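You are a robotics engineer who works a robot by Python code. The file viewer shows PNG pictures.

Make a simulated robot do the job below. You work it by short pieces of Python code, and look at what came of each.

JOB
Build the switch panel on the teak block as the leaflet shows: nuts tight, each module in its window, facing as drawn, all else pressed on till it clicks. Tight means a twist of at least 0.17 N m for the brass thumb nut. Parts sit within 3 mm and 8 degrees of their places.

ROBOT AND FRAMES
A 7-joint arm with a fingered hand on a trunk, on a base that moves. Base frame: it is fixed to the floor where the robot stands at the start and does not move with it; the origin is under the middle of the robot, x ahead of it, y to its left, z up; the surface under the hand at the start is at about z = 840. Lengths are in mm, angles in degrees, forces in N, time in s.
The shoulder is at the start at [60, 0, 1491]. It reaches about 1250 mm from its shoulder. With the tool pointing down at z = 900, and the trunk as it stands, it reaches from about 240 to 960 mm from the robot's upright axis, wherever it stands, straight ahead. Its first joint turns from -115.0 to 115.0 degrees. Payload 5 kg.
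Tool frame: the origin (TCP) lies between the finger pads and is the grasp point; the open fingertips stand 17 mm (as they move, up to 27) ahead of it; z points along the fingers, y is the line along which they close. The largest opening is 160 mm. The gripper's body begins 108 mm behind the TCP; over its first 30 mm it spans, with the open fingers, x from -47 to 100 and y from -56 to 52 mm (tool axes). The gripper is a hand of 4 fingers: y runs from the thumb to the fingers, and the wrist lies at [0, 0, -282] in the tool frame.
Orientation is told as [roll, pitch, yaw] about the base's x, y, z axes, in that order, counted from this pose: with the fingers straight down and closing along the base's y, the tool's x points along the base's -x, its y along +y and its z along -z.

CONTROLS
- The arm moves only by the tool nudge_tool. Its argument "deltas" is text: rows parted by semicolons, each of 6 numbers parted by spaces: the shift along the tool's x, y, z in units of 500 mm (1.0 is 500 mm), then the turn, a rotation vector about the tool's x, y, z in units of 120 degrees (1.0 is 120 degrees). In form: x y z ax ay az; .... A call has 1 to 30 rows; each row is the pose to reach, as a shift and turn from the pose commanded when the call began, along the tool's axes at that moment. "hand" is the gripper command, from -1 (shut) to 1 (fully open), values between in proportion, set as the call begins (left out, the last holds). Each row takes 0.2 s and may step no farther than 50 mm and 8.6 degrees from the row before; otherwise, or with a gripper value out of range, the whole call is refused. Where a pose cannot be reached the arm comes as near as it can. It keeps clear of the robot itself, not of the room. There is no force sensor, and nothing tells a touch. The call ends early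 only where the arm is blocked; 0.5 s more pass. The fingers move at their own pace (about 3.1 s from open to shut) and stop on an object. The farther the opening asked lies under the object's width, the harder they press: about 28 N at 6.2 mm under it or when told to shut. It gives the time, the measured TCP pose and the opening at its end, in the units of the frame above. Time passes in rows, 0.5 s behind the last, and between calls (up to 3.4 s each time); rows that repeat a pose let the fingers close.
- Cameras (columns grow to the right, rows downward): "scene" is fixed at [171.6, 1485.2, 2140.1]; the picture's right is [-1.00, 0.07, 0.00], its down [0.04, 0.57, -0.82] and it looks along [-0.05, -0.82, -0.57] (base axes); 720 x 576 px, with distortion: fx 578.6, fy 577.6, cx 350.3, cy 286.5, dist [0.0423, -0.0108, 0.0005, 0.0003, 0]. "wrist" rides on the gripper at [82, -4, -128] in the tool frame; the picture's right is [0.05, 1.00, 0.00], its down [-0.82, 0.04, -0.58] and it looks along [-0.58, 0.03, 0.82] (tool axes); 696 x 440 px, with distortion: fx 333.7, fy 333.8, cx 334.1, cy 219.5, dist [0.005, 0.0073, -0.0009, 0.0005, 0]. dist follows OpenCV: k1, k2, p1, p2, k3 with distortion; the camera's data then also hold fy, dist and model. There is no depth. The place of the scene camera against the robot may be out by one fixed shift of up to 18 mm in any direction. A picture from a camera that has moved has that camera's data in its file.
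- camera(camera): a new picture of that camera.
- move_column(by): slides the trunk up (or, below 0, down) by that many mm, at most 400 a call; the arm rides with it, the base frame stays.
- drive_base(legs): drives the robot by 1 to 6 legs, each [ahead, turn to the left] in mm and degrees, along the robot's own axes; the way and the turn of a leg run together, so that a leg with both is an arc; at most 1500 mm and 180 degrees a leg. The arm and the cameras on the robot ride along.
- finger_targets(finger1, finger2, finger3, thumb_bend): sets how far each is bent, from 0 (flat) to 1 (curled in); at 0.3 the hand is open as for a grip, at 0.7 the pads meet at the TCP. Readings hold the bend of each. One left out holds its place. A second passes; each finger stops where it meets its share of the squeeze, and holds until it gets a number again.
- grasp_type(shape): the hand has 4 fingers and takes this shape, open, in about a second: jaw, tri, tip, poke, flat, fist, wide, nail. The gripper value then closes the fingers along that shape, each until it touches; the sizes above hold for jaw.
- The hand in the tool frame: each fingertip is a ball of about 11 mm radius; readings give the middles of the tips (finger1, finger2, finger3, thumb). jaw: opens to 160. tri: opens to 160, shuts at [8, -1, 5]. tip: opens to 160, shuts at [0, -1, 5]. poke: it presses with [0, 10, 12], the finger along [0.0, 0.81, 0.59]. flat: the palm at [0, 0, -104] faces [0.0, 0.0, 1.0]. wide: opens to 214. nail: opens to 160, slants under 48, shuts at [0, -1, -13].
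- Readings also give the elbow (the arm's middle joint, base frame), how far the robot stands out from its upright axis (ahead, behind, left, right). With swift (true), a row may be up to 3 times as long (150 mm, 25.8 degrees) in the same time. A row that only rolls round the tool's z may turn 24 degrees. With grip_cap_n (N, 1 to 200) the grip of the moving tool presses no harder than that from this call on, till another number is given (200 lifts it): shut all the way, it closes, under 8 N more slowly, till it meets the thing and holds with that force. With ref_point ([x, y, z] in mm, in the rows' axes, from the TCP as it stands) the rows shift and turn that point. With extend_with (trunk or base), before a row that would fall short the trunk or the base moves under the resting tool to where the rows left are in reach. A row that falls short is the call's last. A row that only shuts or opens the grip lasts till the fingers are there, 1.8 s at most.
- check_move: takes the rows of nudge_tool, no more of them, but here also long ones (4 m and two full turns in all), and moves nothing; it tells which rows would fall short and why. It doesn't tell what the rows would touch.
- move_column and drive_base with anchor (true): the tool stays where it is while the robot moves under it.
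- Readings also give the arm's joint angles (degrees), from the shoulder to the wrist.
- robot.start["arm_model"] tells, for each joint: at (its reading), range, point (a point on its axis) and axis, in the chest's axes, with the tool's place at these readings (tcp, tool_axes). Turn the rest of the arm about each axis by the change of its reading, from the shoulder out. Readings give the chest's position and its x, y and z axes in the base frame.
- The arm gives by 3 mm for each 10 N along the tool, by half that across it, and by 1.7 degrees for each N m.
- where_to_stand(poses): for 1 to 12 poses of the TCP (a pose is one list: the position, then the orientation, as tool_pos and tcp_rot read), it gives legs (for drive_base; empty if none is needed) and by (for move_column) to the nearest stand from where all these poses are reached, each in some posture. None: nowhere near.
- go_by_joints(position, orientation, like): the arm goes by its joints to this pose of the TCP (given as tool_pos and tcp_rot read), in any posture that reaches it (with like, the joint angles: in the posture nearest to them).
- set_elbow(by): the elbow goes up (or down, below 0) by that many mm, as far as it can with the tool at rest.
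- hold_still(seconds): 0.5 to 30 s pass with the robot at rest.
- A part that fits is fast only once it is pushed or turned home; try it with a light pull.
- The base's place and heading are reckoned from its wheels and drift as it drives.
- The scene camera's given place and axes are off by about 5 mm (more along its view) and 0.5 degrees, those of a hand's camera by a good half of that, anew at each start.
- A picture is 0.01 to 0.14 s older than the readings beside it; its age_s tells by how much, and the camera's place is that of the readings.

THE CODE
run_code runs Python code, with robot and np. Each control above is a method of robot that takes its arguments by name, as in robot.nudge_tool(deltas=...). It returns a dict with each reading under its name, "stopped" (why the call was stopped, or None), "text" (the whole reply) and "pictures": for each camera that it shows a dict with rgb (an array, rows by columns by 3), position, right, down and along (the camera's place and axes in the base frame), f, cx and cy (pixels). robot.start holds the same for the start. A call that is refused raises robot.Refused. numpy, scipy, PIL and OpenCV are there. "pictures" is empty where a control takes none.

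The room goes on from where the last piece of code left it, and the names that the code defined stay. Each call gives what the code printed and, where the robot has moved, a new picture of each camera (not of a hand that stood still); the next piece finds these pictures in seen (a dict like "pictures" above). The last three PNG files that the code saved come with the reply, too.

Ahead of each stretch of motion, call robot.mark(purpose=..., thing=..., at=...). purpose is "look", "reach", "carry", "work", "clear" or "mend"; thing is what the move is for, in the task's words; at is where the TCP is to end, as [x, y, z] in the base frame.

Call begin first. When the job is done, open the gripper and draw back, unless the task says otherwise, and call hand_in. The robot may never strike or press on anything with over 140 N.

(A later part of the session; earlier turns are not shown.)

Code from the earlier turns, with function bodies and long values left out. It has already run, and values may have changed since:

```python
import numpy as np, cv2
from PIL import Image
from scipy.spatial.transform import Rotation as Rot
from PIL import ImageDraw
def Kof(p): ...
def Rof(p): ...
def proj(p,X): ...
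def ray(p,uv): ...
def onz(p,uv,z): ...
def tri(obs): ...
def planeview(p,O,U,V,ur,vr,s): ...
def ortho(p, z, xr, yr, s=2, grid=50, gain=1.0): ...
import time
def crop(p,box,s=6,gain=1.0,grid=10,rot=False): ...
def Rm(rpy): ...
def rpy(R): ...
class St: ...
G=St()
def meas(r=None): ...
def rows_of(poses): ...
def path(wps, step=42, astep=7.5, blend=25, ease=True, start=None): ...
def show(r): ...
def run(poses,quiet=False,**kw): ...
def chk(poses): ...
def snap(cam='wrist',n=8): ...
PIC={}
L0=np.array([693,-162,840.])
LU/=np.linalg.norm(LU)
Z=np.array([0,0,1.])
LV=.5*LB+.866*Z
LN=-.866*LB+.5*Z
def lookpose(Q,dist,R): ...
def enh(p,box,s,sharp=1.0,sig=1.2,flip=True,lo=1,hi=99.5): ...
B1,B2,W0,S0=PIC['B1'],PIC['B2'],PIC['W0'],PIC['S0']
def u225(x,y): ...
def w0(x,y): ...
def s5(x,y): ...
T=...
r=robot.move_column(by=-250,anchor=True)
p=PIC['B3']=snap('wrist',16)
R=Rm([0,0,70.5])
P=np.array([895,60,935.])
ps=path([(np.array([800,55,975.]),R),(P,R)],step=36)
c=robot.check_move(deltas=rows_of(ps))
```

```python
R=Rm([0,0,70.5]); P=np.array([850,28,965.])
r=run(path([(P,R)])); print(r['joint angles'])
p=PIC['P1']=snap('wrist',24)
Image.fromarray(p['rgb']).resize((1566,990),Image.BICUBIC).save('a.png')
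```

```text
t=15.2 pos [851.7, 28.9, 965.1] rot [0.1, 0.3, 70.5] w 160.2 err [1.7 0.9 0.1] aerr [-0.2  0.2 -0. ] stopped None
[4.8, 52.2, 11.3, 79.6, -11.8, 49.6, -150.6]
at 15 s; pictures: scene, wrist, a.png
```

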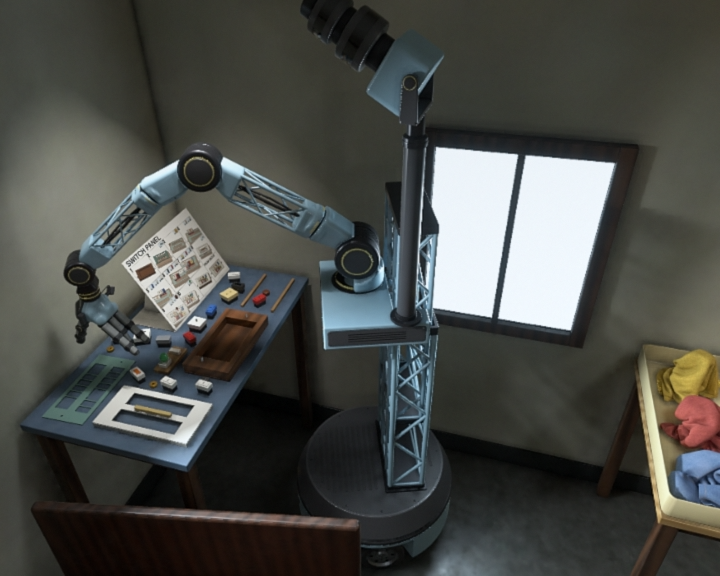

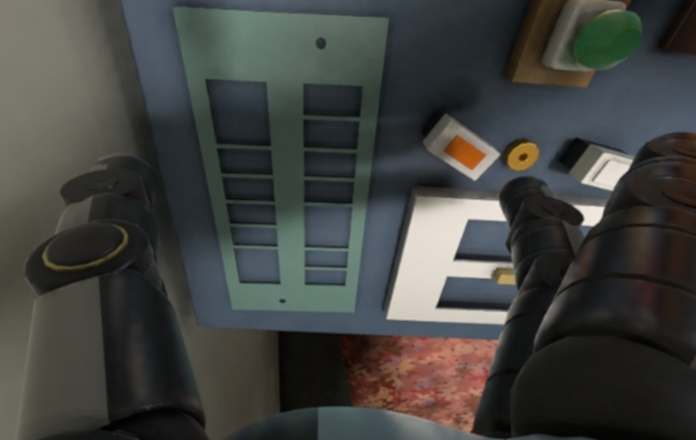

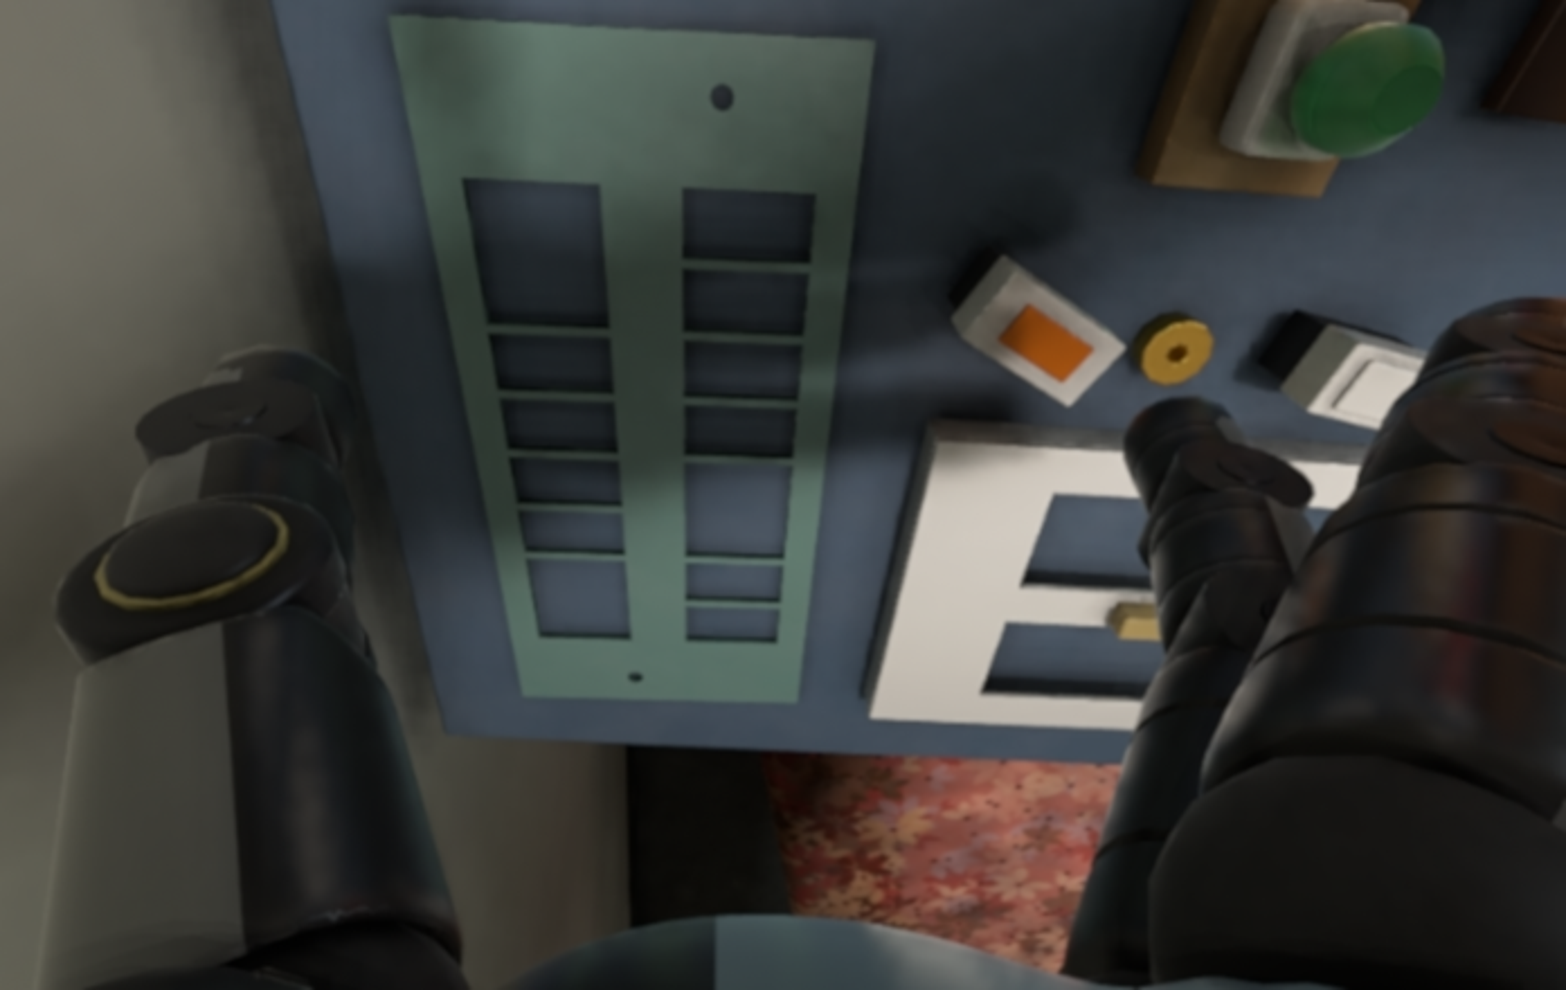

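```python
def axes(psi):
    a=np.radians(psi); return np.array([np.sin(a),-np.cos(a),0]),np.array([np.cos(a),np.sin(a),0])
def oview(p,C,psi,xr,yr,s=4,grid=10,gain=1.3,lab=20,lines=None):
    # local top view: X to the right, Y up (away), about centre C (with its z)
    X,Y=axes(psi)
    im=planeview(p,np.array(C,float)+xr[0]*X+yr[1]*Y,X,-Y,(0,xr[1]-xr[0]),(0,yr[1]-yr[0]),s)
    im=(255*(im/255.)**(1/gain)).astype(np.uint8)
    I=Image.fromarray(im); d=ImageDraw.Draw(I,'RGBA')
    if grid:
        for x in np.arange(np.ceil(xr[0]/grid)*grid,xr[1],grid):
            u=(x-xr[0])*s; d.line([(u,0),(u,I.height)],fill=(255,255,0,70 if x%lab==0 else 30))
            if x%lab==0: d.text((u+2,2),str(int(x)),fill=(255,255,0,255))
        for y in np.arange(np.ceil(yr[0]/grid)*grid,yr[1],grid):
            v=(yr[1]-y)*s; d.line([(0,v),(I.width,v)],fill=(255,255,0,70 if y%lab==0 else 30))
            if y%lab==0: d.text((2,v),str(int(y)),fill=(255,255,0,255))
    return I
P1=PIC['P1']
cs=onz(P1,[u225(390,16),u225(875,41),u225(797,703),u225(523,696)],842); print(cs, cs.mean(0))
print(onz(P1,[u225(721,97),u225(635,677)],842))
for k,o in {'pl corner':[(P1,u225(875,41)),(B2,u225(208,326))],'hole':[(P1,u225(721,97)),(B2,u225(112,375))],'nut':[(P1,u225(1177,353)),(B2,u225(576,514)),(B1,u225(642,807))],'pl c2':[(P1,u225(797,703)),(B2,u225(444,793))]}.items(): print(k,*tri(o))
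oview(P1,cs.mean(0),-19.7,(-170,170),(-130,110),4.5).save('a.png')
oview(B1,[503,-66,878.5],-21.2,(-170,170),(-100,100),4.5,gain=1.8).save('b.png')
```

```text
[[ 928.49  -65.58  842.  ]
 [ 799.4   -21.22  842.  ]
 [ 893.03  250.34  842.  ]
 [1023.35  205.69  842.  ]] [911.07  92.31 842.  ]
[[845.82 -20.35 842.  ]
 [964.37 208.72 842.  ]]
pl corner [799.6  -21.79 843.71] [array([-0.1, -0.7]), array([0.3, 0.4])]
hole [845.57 -21.   845.4 ] [array([-0.1, -0.4]), array([0.2, 0.3])]
nut [717.19 100.58 848.13] [array([-0.2, -0. ]), array([ 1.3, -0.2]), array([-0.8,  0.3])]
pl c2 [891.97 245.45 846.15] [array([0., 0.]), array([-0., -0.])]
at 15 s; pictures: a.png, b.png
```

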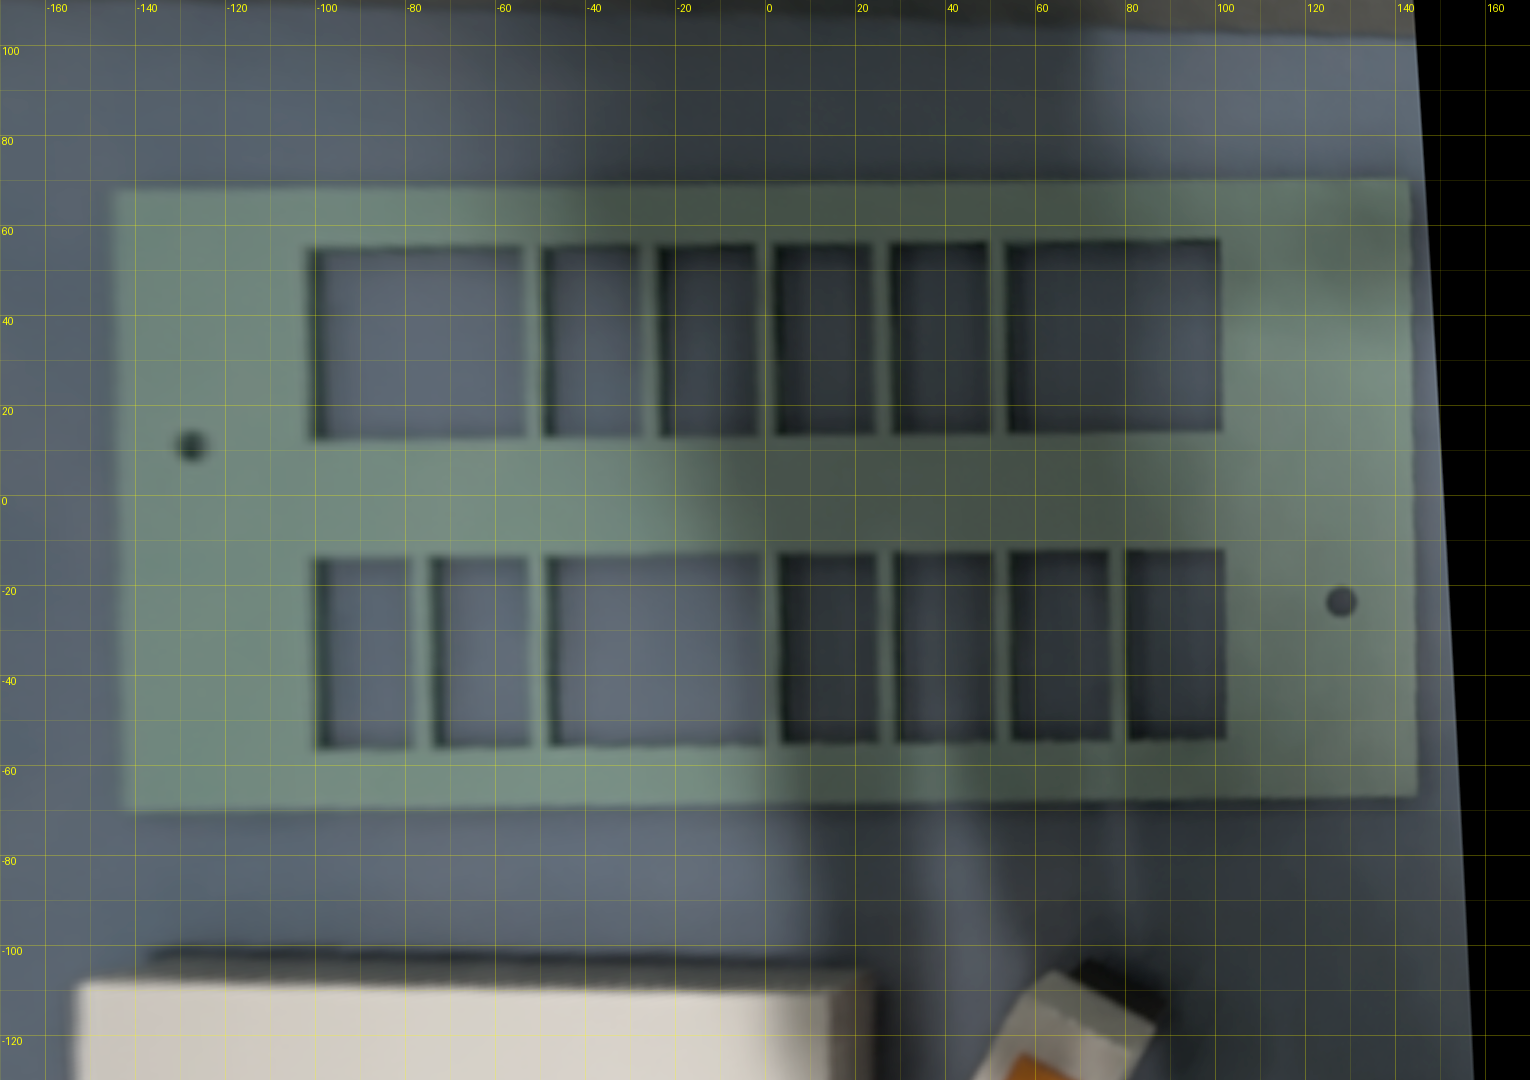

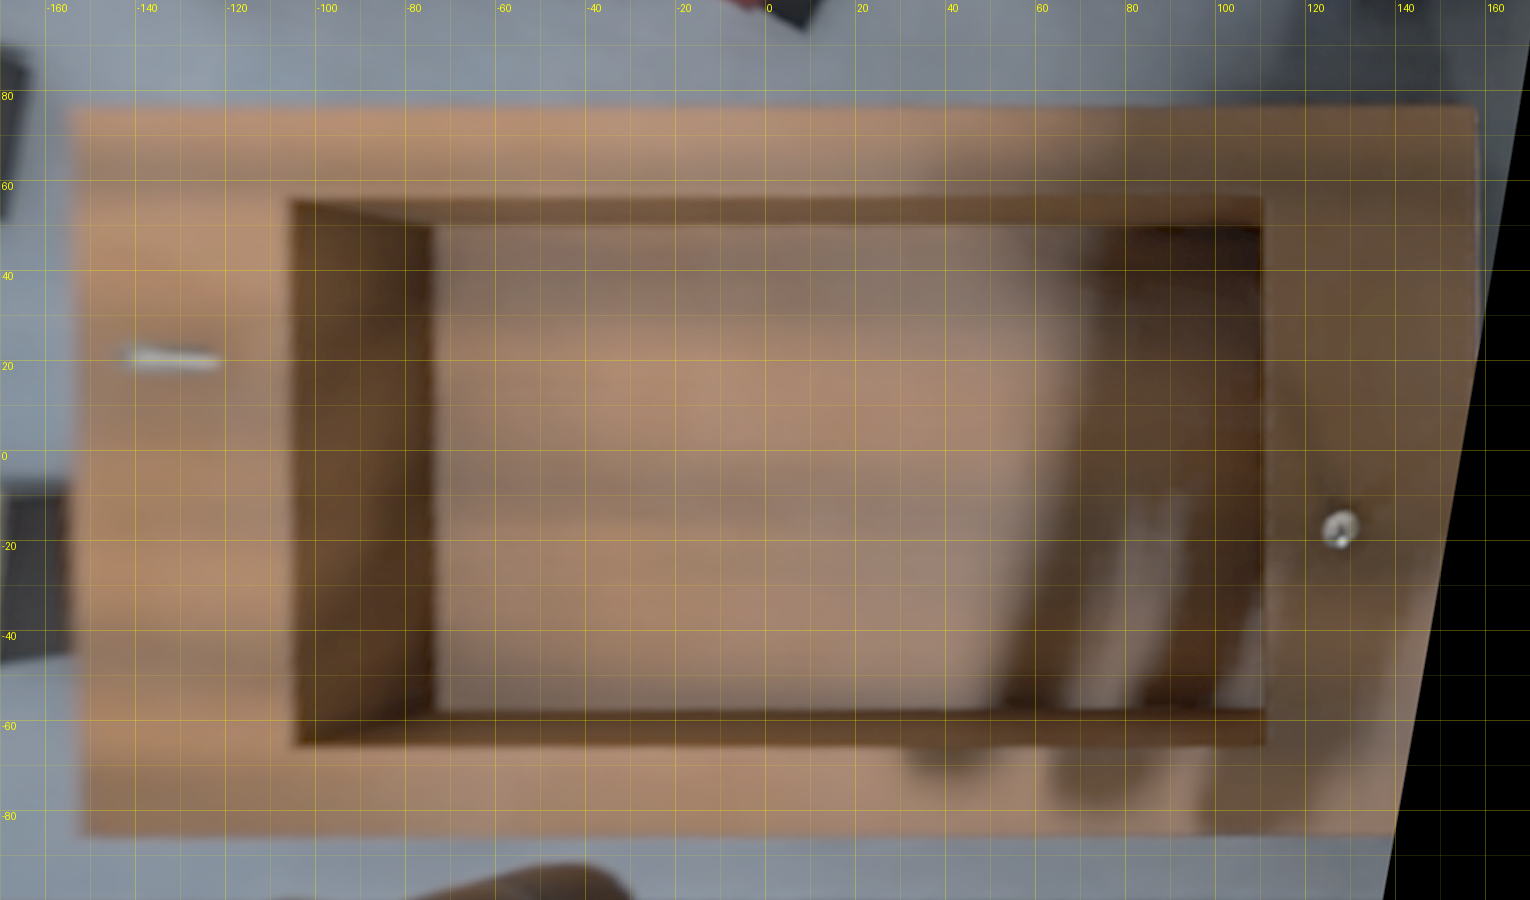

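```python
from scipy.optimize import least_squares
from scipy.ndimage import map_coordinates
# nominal camera rotation in the tool frame, averaged from the readings
Rs=[Rot.from_matrix(p['tool'][1].T@Rof(p).T) for k,p in PIC.items() if k!='S0']
RC=Rot.concatenate(Rs).mean().as_matrix()   # columns: right, down, along in tool axes
print(RC.T)
CT=np.mean([ (Rof(p).T@RC.T).T@(np.array(p['position'])-p['tool'][0]) for k,p in PIC.items() if k!='S0'],0); print(CT)
def toolpose(p):
    R=Rof(p).T@RC.T; return np.array(p['position'])-R@CT,R
HE=np.zeros(6)
def rv(a): return Rot.from_rotvec(np.radians(a)).as_matrix()
def cam(p,he=None,d=np.zeros(6),tool=None):
    he=HE if he is None else he
    P,R=tool if tool is not None else toolpose(p)
    P=P+d[:3]; R=rv(d[3:])@R
    Rc=R@rv(he[3:])@RC
    q=dict(p); q['position']=P+R@(CT+he[:3]); q['right'],q['down'],q['along']=Rc.T; q['T']=(P,R)
    return q
def find_edges(p,segs,search=3.0,spacing=4,trim=2.5,minstr=2.0,mask=None,sig=1.5):
    img=p['rgbf']; out=[]
    ts=np.arange(-search-1.5,search+1.51,.25)
    for i,(A,B) in enumerate(segs):
        a,b=proj(p,[A,B]); L=np.linalg.norm(b-a)
        if L<2*trim+1 or L>3000: continue
        n=max(int((L-2*trim)/spacing),1)+1
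        f=np.linspace(trim/L,1-trim/L,n)
        X=A+f[:,None]*(B-A); uv=proj(p,X); t=proj(p,X+1e-3*(B-A))-uv; t/=np.linalg.norm(t,axis=1,keepdims=True); nn=np.c_[-t[:,1],t[:,0]]
        for k in range(n):
            u=uv[k]
            if not(5<u[0]<img.shape[1]-6 and 5<u[1]<img.shape[0]-6): continue
            if mask is not None and mask[int(u[1]),int(u[0])]: continue
            g=u+ts[:,None,None]*nn[k]+np.array([-1.5,-.5,.5,1.5])[None,:,None]*t[k]
            pr=np.stack([map_coordinates(img[...,c],[g[...,1],g[...,0]],order=1).mean(1) for c in range(3)],1)
            gr=np.linalg.norm(pr[6:]-pr[:-6],axis=1)/1.5; tt=ts[3:-3]
            pk=[j for j in range(1,len(gr)-1) if gr[j]>=gr[j-1] and gr[j]>gr[j+1] and gr[j]>minstr]
            if not pk: continue
            j=max(pk,key=lambda j:gr[j]*np.exp(-.5*(tt[j]/(sig*search/2))**2))
            lo=max(j-4,0);hi=min(j+5,len(gr)); w=np.clip(gr[lo:hi]-.75*gr[j],0,None)
            off=(w*tt[lo:hi]).sum()/w.sum()
            out.append((i,f[k],*(u+off*nn[k]),*nn[k],gr[j]))
    return np.array(out).reshape(-1,7)
def eres(p,segs,E):
    if len(E)==0: return np.zeros(0)
    S=np.array(segs); i=E[:,0].astype(int); X=S[i,0]+E[:,1:2]*(S[i,1]-S[i,0])
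    return ((proj(p,X)-E[:,2:4])*E[:,4:6]).sum(1)
def rect(C,psi,x0,x1,y0,y1,z=0,Rt=None):
    X,Y=axes(psi); pts=[x*X+y*Y+z*Z for x,y in [(x0,y0),(x1,y0),(x1,y1),(x0,y1)]]
    if Rt is not None: pts=[Rt@q for q in pts]
    pts=[np.array(C,float)+q for q in pts]
    return [(pts[i],pts[(i+1)%4]) for i in range(4)]
def overlay(p,segs,box=None,s=2.25,gain=1.4,E=None,pts=None):
    box=box or (0,0,p['rgb'].shape[1],p['rgb'].shape[0]); box=[max(int(b),0) for b in box]
    I=crop(p,box,s,gain,grid=20); d=ImageDraw.Draw(I,'RGBA')
    T=lambda uv:[tuple(v) for v in (np.atleast_2d(uv)-box[:2]+.5)*s]
    for A,B in segs:
        uv=proj(p,A+np.linspace(0,1,8)[:,None]*(B-A))
        if uv.min()>-5e3: d.line(T(uv),fill=(255,0,255,170),width=1)
    if E is not None:
        for x,y in T(E[:,2:4]): d.ellipse([x-1,y-1,x+1,y+1],fill=(0,255,255,255))
    if pts is not None:
        for x,y in T(proj(p,np.array(pts))): d.line([x-5,y,x+5,y],fill=(255,0,0,255)); d.line([x,y-5,x,y+5],fill=(255,0,0,255))
    return I
def polymask(polys):
    m=np.zeros((440,696),np.uint8)
    for q in polys: cv2.fillPoly(m,[np.array(q,np.int32)],1)
    return m>0
thumb=[(100,150),(150,150),(164,175),(164,265),(212,425),(230,420),(320,402),(400,408),(470,425),(470,440),(0,440),(15,250),(55,180)]
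M_JAW=polymask([thumb,[(540,104),(580,108),(696,175),(696,440),(450,440),(476,340),(474,235),(494,180),(520,165),(518,125)]])
M_TIP=polymask([thumb,[(696,125),(655,128),(600,185),(585,205),(540,170),(505,172),(492,195),(500,250),(470,440),(696,440)]])
ROWA=[(-4,-3),(-3,-2),(-2,-1),(-1,0),(0,2),(2,3),(3,4)]   # far row, as built
ROWB=[(-4,-2),(-2,-1),(-1,0),(0,1),(1,2),(2,4)]            # near row
def plate_segs(C,psi,d,Rt=None):
    L,W,pit,rib,y0,y1=d
    s=rect(C,psi,-L/2,L/2,-W/2,W/2,Rt=Rt)
    for row,(a,b) in ((ROWA,(y0,y1)),(ROWB,(-y1,-y0))):
        for i,j in row: s+=rect(C,psi,i*pit+rib/2,j*pit-rib/2,a,b,Rt=Rt)
    return s
def block_segs(C,psi,d):
    L,W,l,w=d; return rect(C,psi,-L/2,L/2,-W/2,W/2)+rect(C,psi,-l/2,l/2,-w/2,w/2)
def cover_segs(C,psi,d,Rt=None):
    L,W,l,y0,y1=d; return rect(C,psi,-L/2,L/2,-W/2,W/2,Rt=Rt)+rect(C,psi,-l/2,l/2,y0,y1,Rt=Rt)+rect(C,psi,-l/2,l/2,-y1,-y0,Rt=Rt)
print(onz(B2,[u225(411,599),u225(1108,574),u225(1045,789),u225(495,807)],854))
print(onz(B2,[u225(534,628),u225(986,611),u225(973,683),u225(553,695),u225(562,724),u225(967,712),u225(958,766),u225(577,776)],854))
overlay(P1,plate_segs([911,92.3,842],161,(287,137.5,25.7,3.5,13,55.5))).save('a.png')
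overlay(W0,block_segs([498.3,-67,879],-21.2,(311,162,216,121))).save('b.png')
```

```text
[[ 0.05  1.    0.  ]
 [-0.82  0.04 -0.58]
 [-0.58  0.03  0.82]]
[  81.85   -3.68 -127.56]
[[807.12 109.24 854.  ]
 [518.56 215.76 854.  ]
 [572.74 364.45 854.  ]
 [863.98 259.19 854.  ]]
[[766.53 146.14 854.  ]
 [572.38 216.94 854.  ]
 [589.1  262.43 854.  ]
 [783.06 189.57 854.  ]
 [790.66 210.67 854.  ]
 [597.   282.77 854.  ]
 [612.15 325.02 854.  ]
 [806.25 252.14 854.  ]]
at 15 s; pictures: a.png, b.png
```

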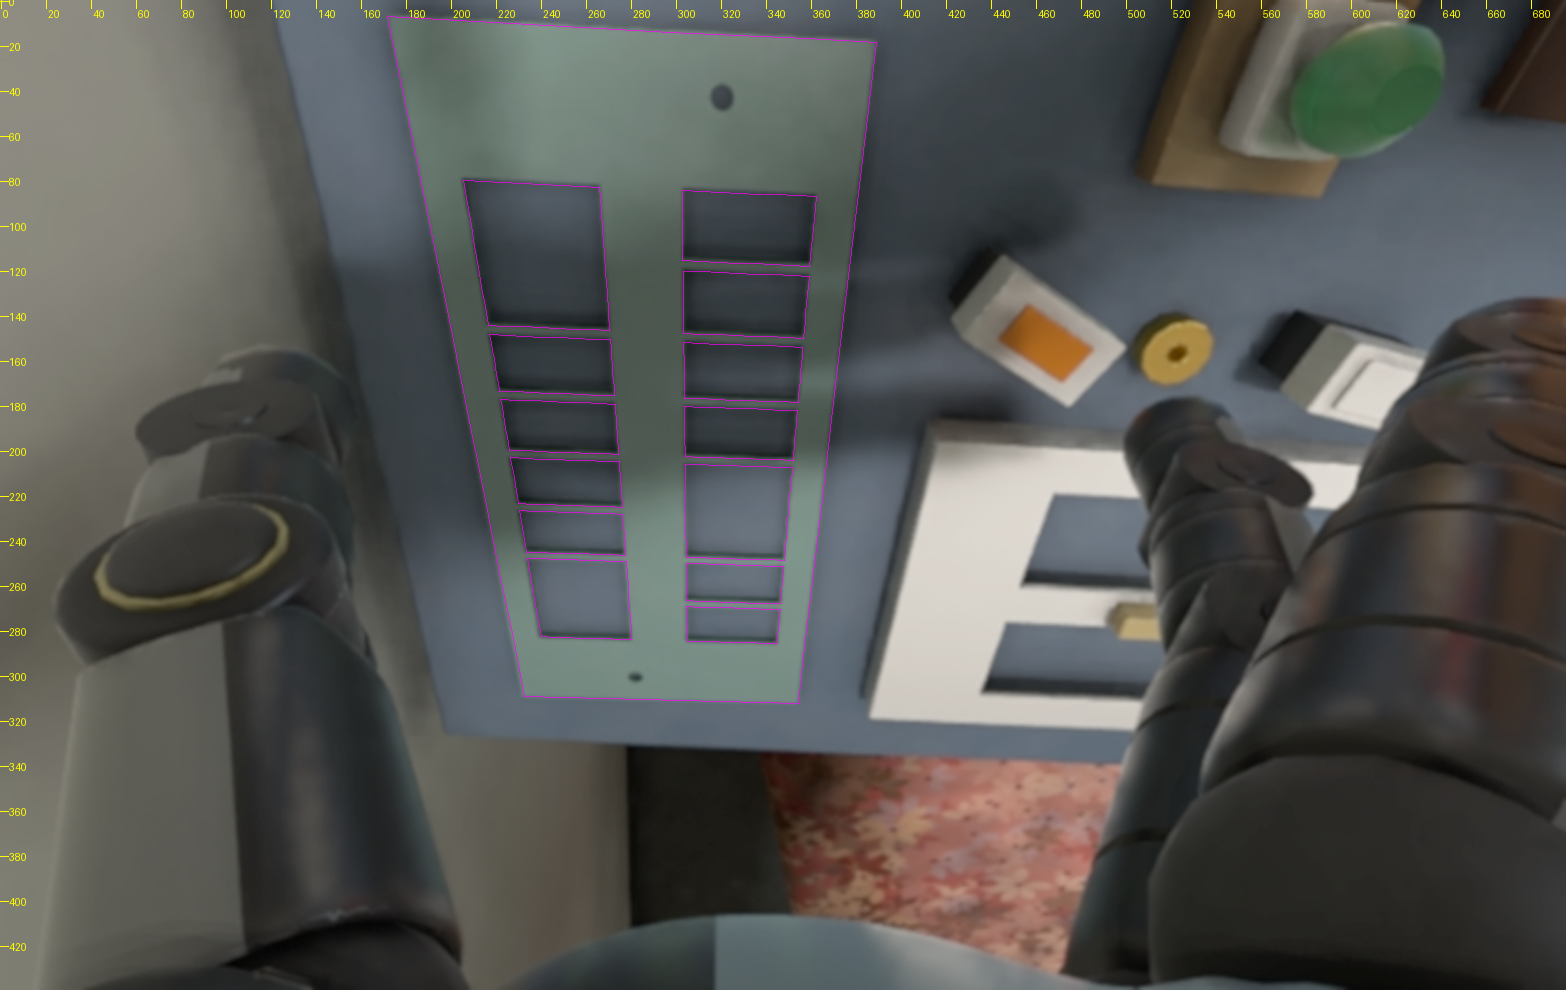

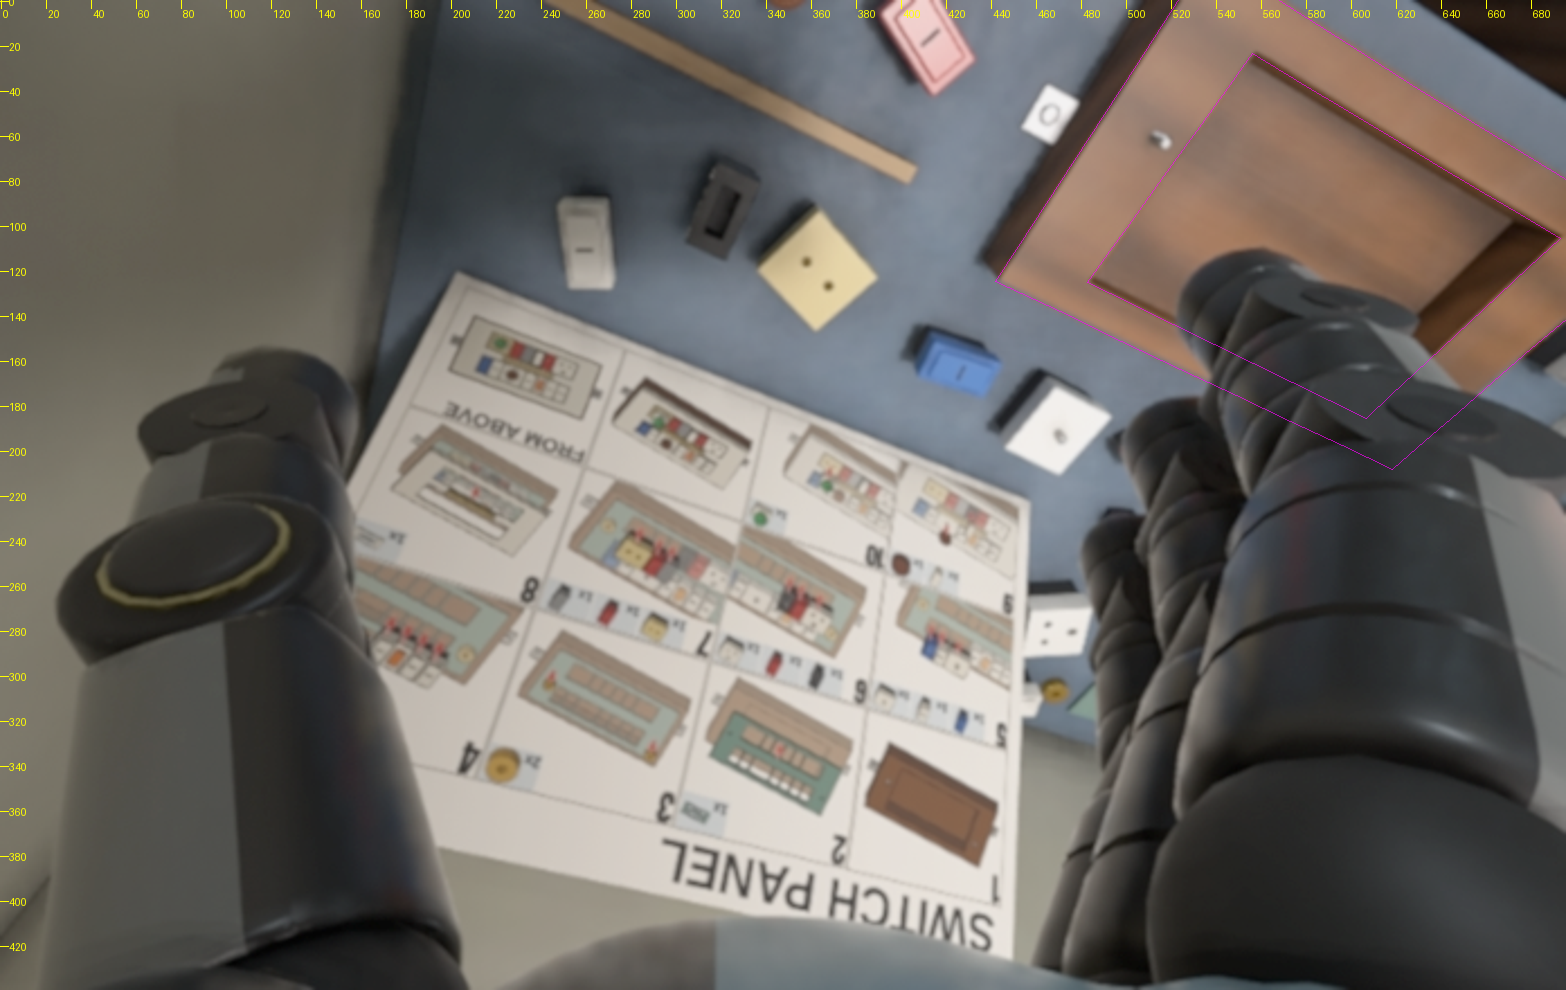

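```python
def gray(im): return cv2.cvtColor(im,cv2.COLOR_RGB2GRAY).astype(np.float32)
def leaf_ties(ka,kb,s=1.5):
    O=L0+297*LV; out=[]
    ims=[];ms=[]
    for k in (ka,kb):
        p=PIC[k]; g=gray(planeview(p,O,LU,-LV,(0,424),(0,297),s))
        q=dict(p); q['rgb']=np.repeat(((~M_JAW)*255).astype(np.uint8)[...,None],3,2)
        m=planeview(q,O,LU,-LV,(0,424),(0,297),s)[...,0]>250
        g=np.log(g+5); g=cv2.GaussianBlur(g,(0,0),1.5)-cv2.GaussianBlur(g,(0,0),7)
        ims.append(g); ms.append(m)
    m=cv2.erode((ms[0]&ms[1]).astype(np.uint8),np.ones((51,51),np.uint8),borderValue=0)
    c=cv2.goodFeaturesToTrack(ims[0],40,.05,25,mask=m,blockSize=9)
    if c is None: return out
    for x,y in c.reshape(-1,2).astype(int):
        t=ims[0][y-14:y+15,x-14:x+15]; w=ims[1][y-25:y+26,x-25:x+26]
        if w.shape!=(51,51): continue
        r=cv2.matchTemplate(w,t,cv2.TM_CCOEFF_NORMED); j,i=np.unravel_index(r.argmax(),r.shape)
        if r.max()<.8 or min(i,j)<1 or max(i,j)>21: continue
        dx=i-11+.5*(r[j,i-1]-r[j,i+1])/(r[j,i-1]-2*r[j,i]+r[j,i+1]); dy=j-11+.5*(r[j-1,i]-r[j+1,i])/(r[j-1,i]-2*r[j,i]+r[j+1,i])
        out.append((ka,proj(PIC[ka],O+x/s*LU-y/s*LV),kb,proj(PIC[kb],O+(x+dx)/s*LU-(y+dy)/s*LV)))
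    return out
TIES=[]
for a,b in [('L1','W0'),('L2','W0'),('L1','L2'),('L2','B1')]:
    t=leaf_ties(a,b); print(a,b,len(t)); TIES+=t
class BA:
    def __init__(s): s.par={}; s.sig={}; s.p0={}
    def add(s,k,v,sig): s.par[k]=np.array(v,float); s.p0[k]=np.array(v,float); s.sig[k]=np.ones(len(v))*np.array(sig,float)
    def solve(s,fun,keys=None):
        keys=keys or list(s.par); x0=np.concatenate([s.par[k] for k in keys]); idx=np.cumsum([0]+[len(s.par[k]) for k in keys])
        def un(x):
            d=dict(s.par); d.update({k:x[a:b] for k,a,b in zip(keys,idx[:-1],idx[1:])}); return d
        def f(x):
            d=un(x); r=fun(d); r=np.sign(r)*np.sqrt(2*np.log1p(r*r/2))
            return np.concatenate([r]+[(d[k]-s.p0[k])/s.sig[k] for k in keys])
        o=least_squares(f,x0,diff_step=None,x_scale=1.0,max_nfev=40); s.par=un(o.x)
        sd=np.sqrt(np.diag(np.linalg.inv(o.jac.T@o.jac))); s.sd={k:sd[a:b] for k,a,b in zip(keys,idx[:-1],idx[1:])}
        return o
ba=BA(); ba.add('he',np.zeros(6),[3,3,3,.35,.35,.35])
VIEWS=['W0','L1','L2','B1','B2','B3','P1']
for v in VIEWS: ba.add(v,np.zeros(6),[.5,.5,.5,.12,.12,.12])
ba.add('block',[498.3,-67,879,-21.2,311,162,216,121],50); ba.add('plate',[911,92.3,842,161,287,137.5,25.7,3.5,13,55.5],50); ba.add('cover',[690.5,236.5,854,69.8,309,160,207,11,58],50)
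ba.add('leaf',[0,0,0],20)
SEG={'block':lambda q:block_segs(q[:3],q[3],q[4:]),'plate':lambda q:plate_segs(q[:3],q[3],q[4:]),'cover':lambda q:cover_segs(q[:3],q[3],q[4:])}
OBS=[('W0','block',M_JAW),('B1','block',M_JAW),('B2','block',M_TIP),('B3','block',M_TIP),('P1','plate',M_TIP),('B2','plate',M_TIP),('B3','plate',M_TIP),('P1','cover',M_TIP),('B2','cover',M_TIP),('B3','cover',M_TIP)]
def ties_res(d,C):
    a=d['leaf']; n=LN+a[1]*.01*LU+a[2]*.01*LV; O=L0+200*LU+150*LV+a[0]*LN; out=[]
    for ka,kb in {(t[0],t[2]) for t in TIES}:
        ua=np.array([t[1] for t in TIES if (t[0],t[2])==(ka,kb)]); ub=np.array([t[3] for t in TIES if (t[0],t[2])==(ka,kb)])
        r=ray(C[ka],ua); o=C[ka]['position']; X=o+r*(((O-o)@n)/(r@n))[:,None]
        out.append((proj(C[kb],X)-ub).ravel()/.3)
    return np.concatenate(out)
def ba_run(searches=(4,2.5,1.5)):
    global EE
    for se in searches:
        C={v:cam(PIC[v],ba.par['he'],ba.par[v]) for v in VIEWS}
        EE=[find_edges(C[v],SEG[m](ba.par[m]),search=se if m!='plate' else min(se,2),mask=mk,spacing=6) for v,m,mk in OBS]
        def fun(d):
            C={v:cam(PIC[v],d['he'],d[v]) for v in VIEWS}; S={m:SEG[m](d[m]) for m in SEG}
            return np.concatenate([eres(C[v],S[m],E)/.5 for (v,m,mk),E in zip(OBS,EE)]+[ties_res(d,C)])
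        ba.solve(fun)
    C={v:cam(PIC[v],ba.par['he'],ba.par[v]) for v in VIEWS}
    for (v,m,mk),E in zip(OBS,EE): print(v,m,len(E),'%.2f'%np.median(np.abs(eres(C[v],SEG[m](ba.par[m]),E))),end=' | ')
    print('ties',np.median(np.abs(ties_res(ba.par,C)))*.3)
    for k in ba.par: print(k,ba.par[k],'+-',ba.sd[k])
    return C
t0=time.time(); CV=ba_run(); print(time.time()-t0)
overlay(CV['B2'],sum([SEG[m](ba.par[m]) for m in SEG],[])).save('a.png')
```

```text
L1 W0 40
L2 W0 35
L1 L2 10
L2 B1 1
W0 block 122 0.15 | B1 block 276 0.16 | B2 block 68 0.14 | B3 block 68 0.20 | P1 plate 475 0.09 | B2 plate 38 0.08 | B3 plate 43 0.08 | P1 cover 92 0.27 | B2 cover 265 0.28 | B3 cover 263 0.23 | ties 0.06861885625890807
he [-3.36  0.79  1.2  -0.21  0.26 -0.38] +- [0.59 0.64 2.66 0.06 0.06 0.11]
W0 [-0.15 -0.16 -0.54 -0.08  0.05  0.03] +- [0.42 0.37 0.4  0.06 0.08 0.06]
L1 [-0.27 -0.06 -0.5  -0.09  0.08  0.01] +- [0.38 0.36 0.33 0.08 0.1  0.06]
L2 [ 0.48  0.06  0.24 -0.05 -0.02  0.1 ] +- [0.41 0.39 0.34 0.09 0.1  0.07]
B1 [-0.09  0.05 -0.57  0.12 -0.04 -0.08] +- [0.48 0.38 0.32 0.07 0.08 0.06]
B2 [-0.56 -0.29  0.64 -0.08  0.11 -0.11] +- [0.38 0.32 0.31 0.07 0.07 0.06]
B3 [ 0.6   0.26  0.82  0.07 -0.02 -0.03] +- [0.38 0.31 0.31 0.07 0.07 0.06]
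P1 [ 0.    0.13 -0.1   0.    0.15  0.09] +- [0.5  0.42 0.33 0.07 0.08 0.07]
block [496.14 -64.35 877.76 -20.83 309.29 161.56 215.28 121.78] +- [0.81 0.54 2.82 0.1  0.66 0.36 0.45 0.28]
plate [907.94  93.61 842.44 161.4  283.5  136.    25.45   3.41  12.83  55.16] +- [0.99 0.86 2.79 0.11 0.82 0.4  0.08 0.07 0.07 0.17]
cover [685.54 234.62 855.36  69.73 304.42 155.56 204.94  11.43  57.06] +- [0.87 0.98 2.78 0.11 0.83 0.47 0.58 0.1  0.19]
leaf [ 1.85  0.04 -0.  ] +- [1.78 0.22 0.27]
14.361847162246704
at 15 s; pictures: a.png
```

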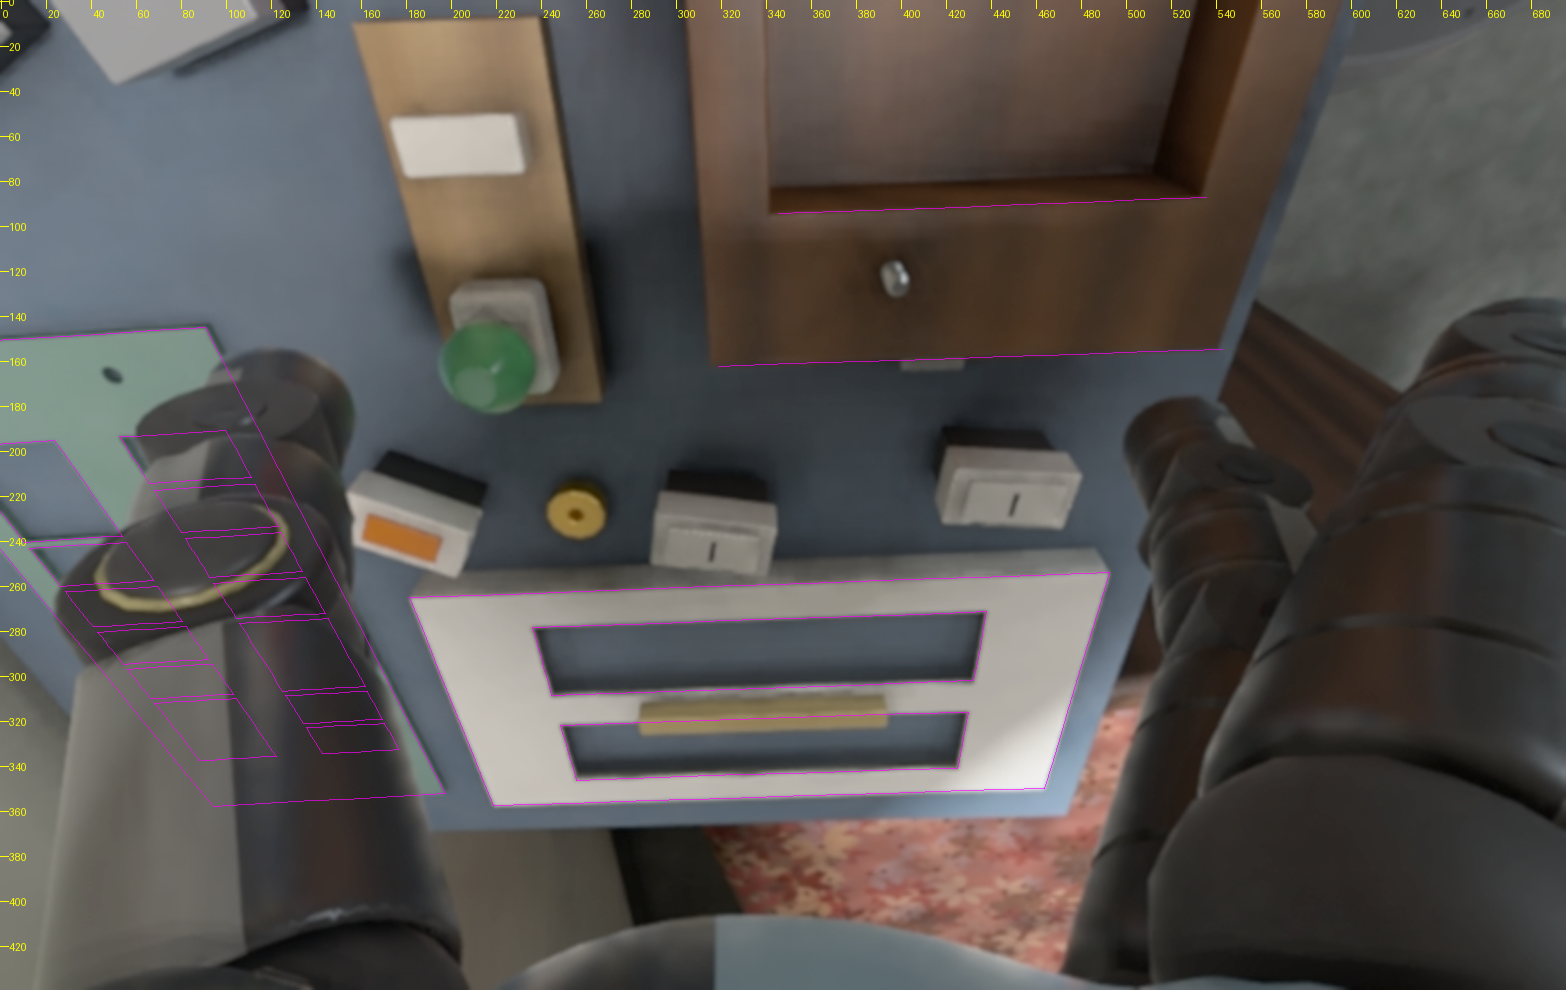

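```python
HE=ba.par['he'].copy()
q=ba.par['plate']; PLC=q[:3].copy(); PLpsi=q[3]; X,Y=axes(PLpsi)
GP=PLC+12.73*X    # beside the middle cross rib, in a pair of windows
print(GP)
R=Rm([0,0,PLpsi-90]); P=np.array([GP[0],GP[1],890.])
def hv(w): return float(np.clip(w/80-1,-1,1))
mid=np.array([880,80,940.])
ps=path([(mid,R),(P,R)],step=15); print(len(ps))
r=run(ps,hand=hv(38)); print(r['text'])
p=PIC['P2']=snap('wrist',24)
overlay(cam(p),SEG['plate'](ba.par['plate']),pts=[cam(p)['T'][0]+cam(p)['T'][1]@t for t in p['tips']]).save('a.png')
```

```text
[912.   105.67 842.44]
10
t=17.7 pos [911.6, 107.1, 889.9] rot [-0.3, 0.1, 71.5] w 42.8 err [-0.4  1.4 -0.1] aerr [-0.2 -0.3  0.1] stopped None
clock: 17.7
tool_pos: [911.6, 107.1, 889.9]
tcp_rot: [-0.3, 0.1, 71.5]
gripper_width: 42.8
shape: nail
bend: [0.02, 0.68, 0.01, 0.5]
fingertips: [[30.0, 124.2, -14.3], [0.2, 26.6, -13.2], [-29.9, 123.3, -14.1], [0.2, -33.4, -12.3]]
joint angles: [-1.4, 64.5, 11.4, 64.0, -13.2, 52.4, -147.0]
elbow: [525.3, 19.8, 1416.9]
joints allow a turn about the tool's z of: [350.0, -40.0]
trunk travel left (down, up): [-596.0, 394.0]
robot x, y, heading: [-1.0, -0.3, 0.3]
stands out: [1006.0, 310.0, 350.0, 350.0]
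chest position: [-0.4, 0.2, 1240.9]
chest axes: [[1.0, 0.0, -0.0001], [0.0, 1.0, -0.0001], [0.0001, 0.0001, 1.0]]
at 18 s; pictures: scene, wrist, a.png
```

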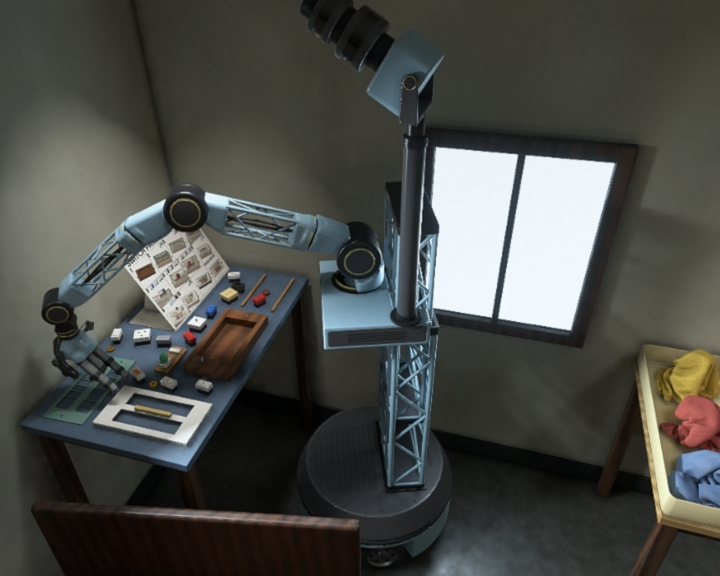

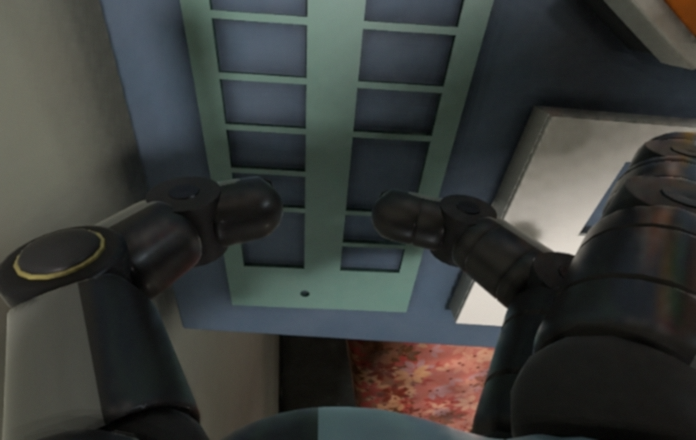

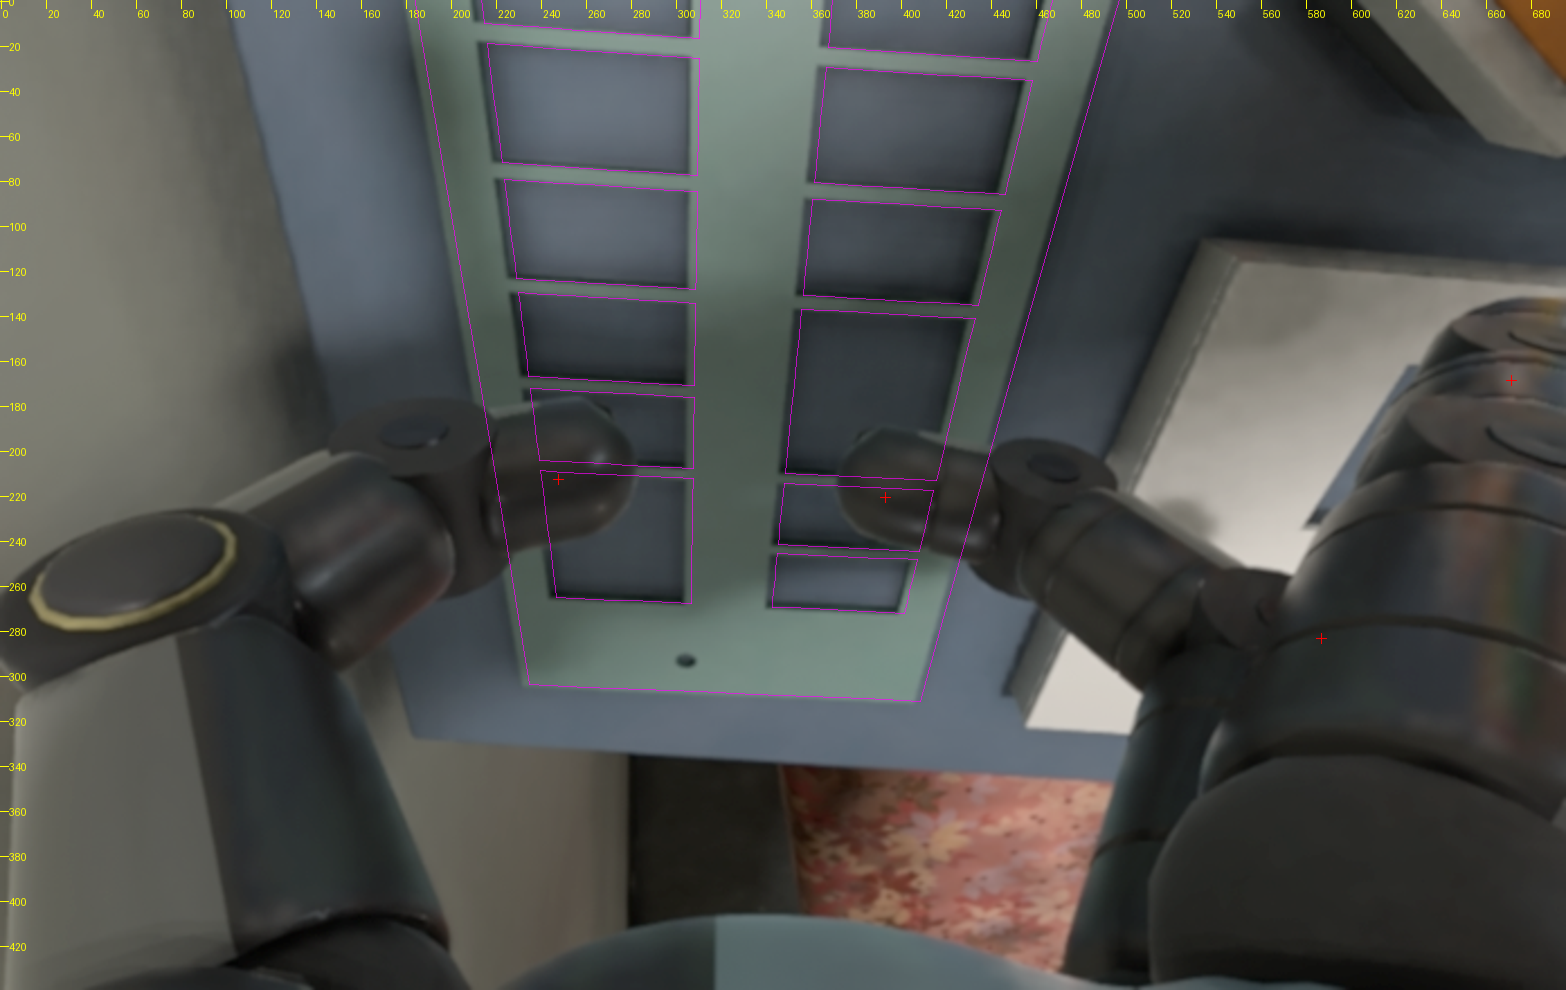

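```python
r=robot.hold_still(seconds=0.5); G.last=r; show(r); print(r['fingertips'])
p=PIC['P2']=snap('wrist',40)
crop(p,(140,160,500,280),4.3,gain=2.2,grid=10).save('a.png')
c=cam(P1); sk=onz(c,[u225(768,760),u225(797,925)],0); X,Y=axes(-21); print('skirting',(sk-PLC)@Y, 'table edge',(onz(c,[u225(445,735),u225(275,10)],839.5)-PLC)@Y)
sc=snap('scene',12); crop(sc,(30,280,190,440),8,gain=1.6).save('b.png')
M_NAIL=polymask([[(0,240),(100,205),(145,175),(270,168),(288,205),(265,245),(160,305),(212,425),(320,402),(470,425),(470,440),(0,440)],[(696,125),(650,128),(600,185),(570,245),(500,215),(480,188),(385,183),(365,210),(385,245),(440,265),(500,310),(470,440),(696,440)]])
VIEWS.append('P2'); ba.add('P2',np.zeros(6),[.5,.5,.5,.12,.12,.12]); ba.par['P2'][:3]=[-1.4,.5,0]
OBS+= [('P2','plate',M_NAIL),('P2','cover',M_NAIL)]
CV=ba_run((3,2,1.5))
```

```text
t=18.2 pos [911.6, 107.2, 889.9] rot [-0.3, 0.1, 71.5] w 37.9 err [-0.4  1.5 -0.1] aerr [-0.2 -0.3  0.1] stopped None
[[29.5, 123.5, -12.4], [0.5, 28.8, -12.1], [-30.5, 118.9, -10.0], [0.9, -34.0, -14.4]]
skirting [-195.02 -355.1 ] table edge [106.84 106.09]
W0 block 123 0.15 | B1 block 276 0.15 | B2 block 68 0.14 | B3 block 68 0.20 | P1 plate 476 0.10 | B2 plate 39 0.08 | B3 plate 43 0.08 | P1 cover 92 0.31 | B2 cover 264 0.27 | B3 cover 263 0.23 | P2 plate 500 0.09 | P2 cover 30 0.10 | ties 0.06849112389586764
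he [-3.48  0.58  1.18 -0.24  0.25 -0.28] +- [0.58 0.62 2.66 0.05 0.06 0.09]
W0 [-0.25 -0.08 -0.49 -0.07  0.07  0.04] +- [0.42 0.36 0.4  0.06 0.07 0.06]
L1 [-0.39 -0.06 -0.57 -0.1   0.1   0.01] +- [0.37 0.36 0.33 0.07 0.1  0.06]
L2 [ 0.63  0.    0.28 -0.06 -0.03  0.11] +- [0.4  0.38 0.33 0.09 0.1  0.07]
B1 [-0.    0.1  -0.45  0.11 -0.06 -0.09] +- [0.48 0.38 0.31 0.07 0.08 0.06]
B2 [-0.47 -0.29  0.84 -0.05  0.08 -0.14] +- [0.37 0.31 0.29 0.06 0.06 0.05]
B3 [ 0.69  0.26  1.02  0.11 -0.04 -0.05] +- [0.37 0.31 0.29 0.06 0.06 0.05]
P1 [ 0.61 -0.35  0.21 -0.01  0.16  0.06] +- [0.33 0.31 0.28 0.06 0.07 0.06]
block [496.77 -64.2  877.73 -20.95 309.64 161.69 215.49 121.89] +- [0.75 0.53 2.81 0.09 0.65 0.36 0.44 0.28]
plate [909.12  93.29 842.27 161.26 284.03 136.21  25.47   3.2   12.75  55.28] +- [0.74 0.71 2.73 0.09 0.55 0.27 0.05 0.03 0.04 0.11]
cover [686.56 234.95 855.48  69.61 304.81 155.92 205.25  11.48  57.2 ] +- [0.73 0.77 2.73 0.09 0.56 0.33 0.42 0.1  0.14]
leaf [ 1.67 -0.07  0.01] +- [1.77 0.21 0.27]
P2 [-0.81  0.42 -0.84 -0.05  0.03  0.07] +- [0.4  0.37 0.29 0.06 0.07 0.06]
at 18 s; pictures: scene, wrist, a.png, b.png
```

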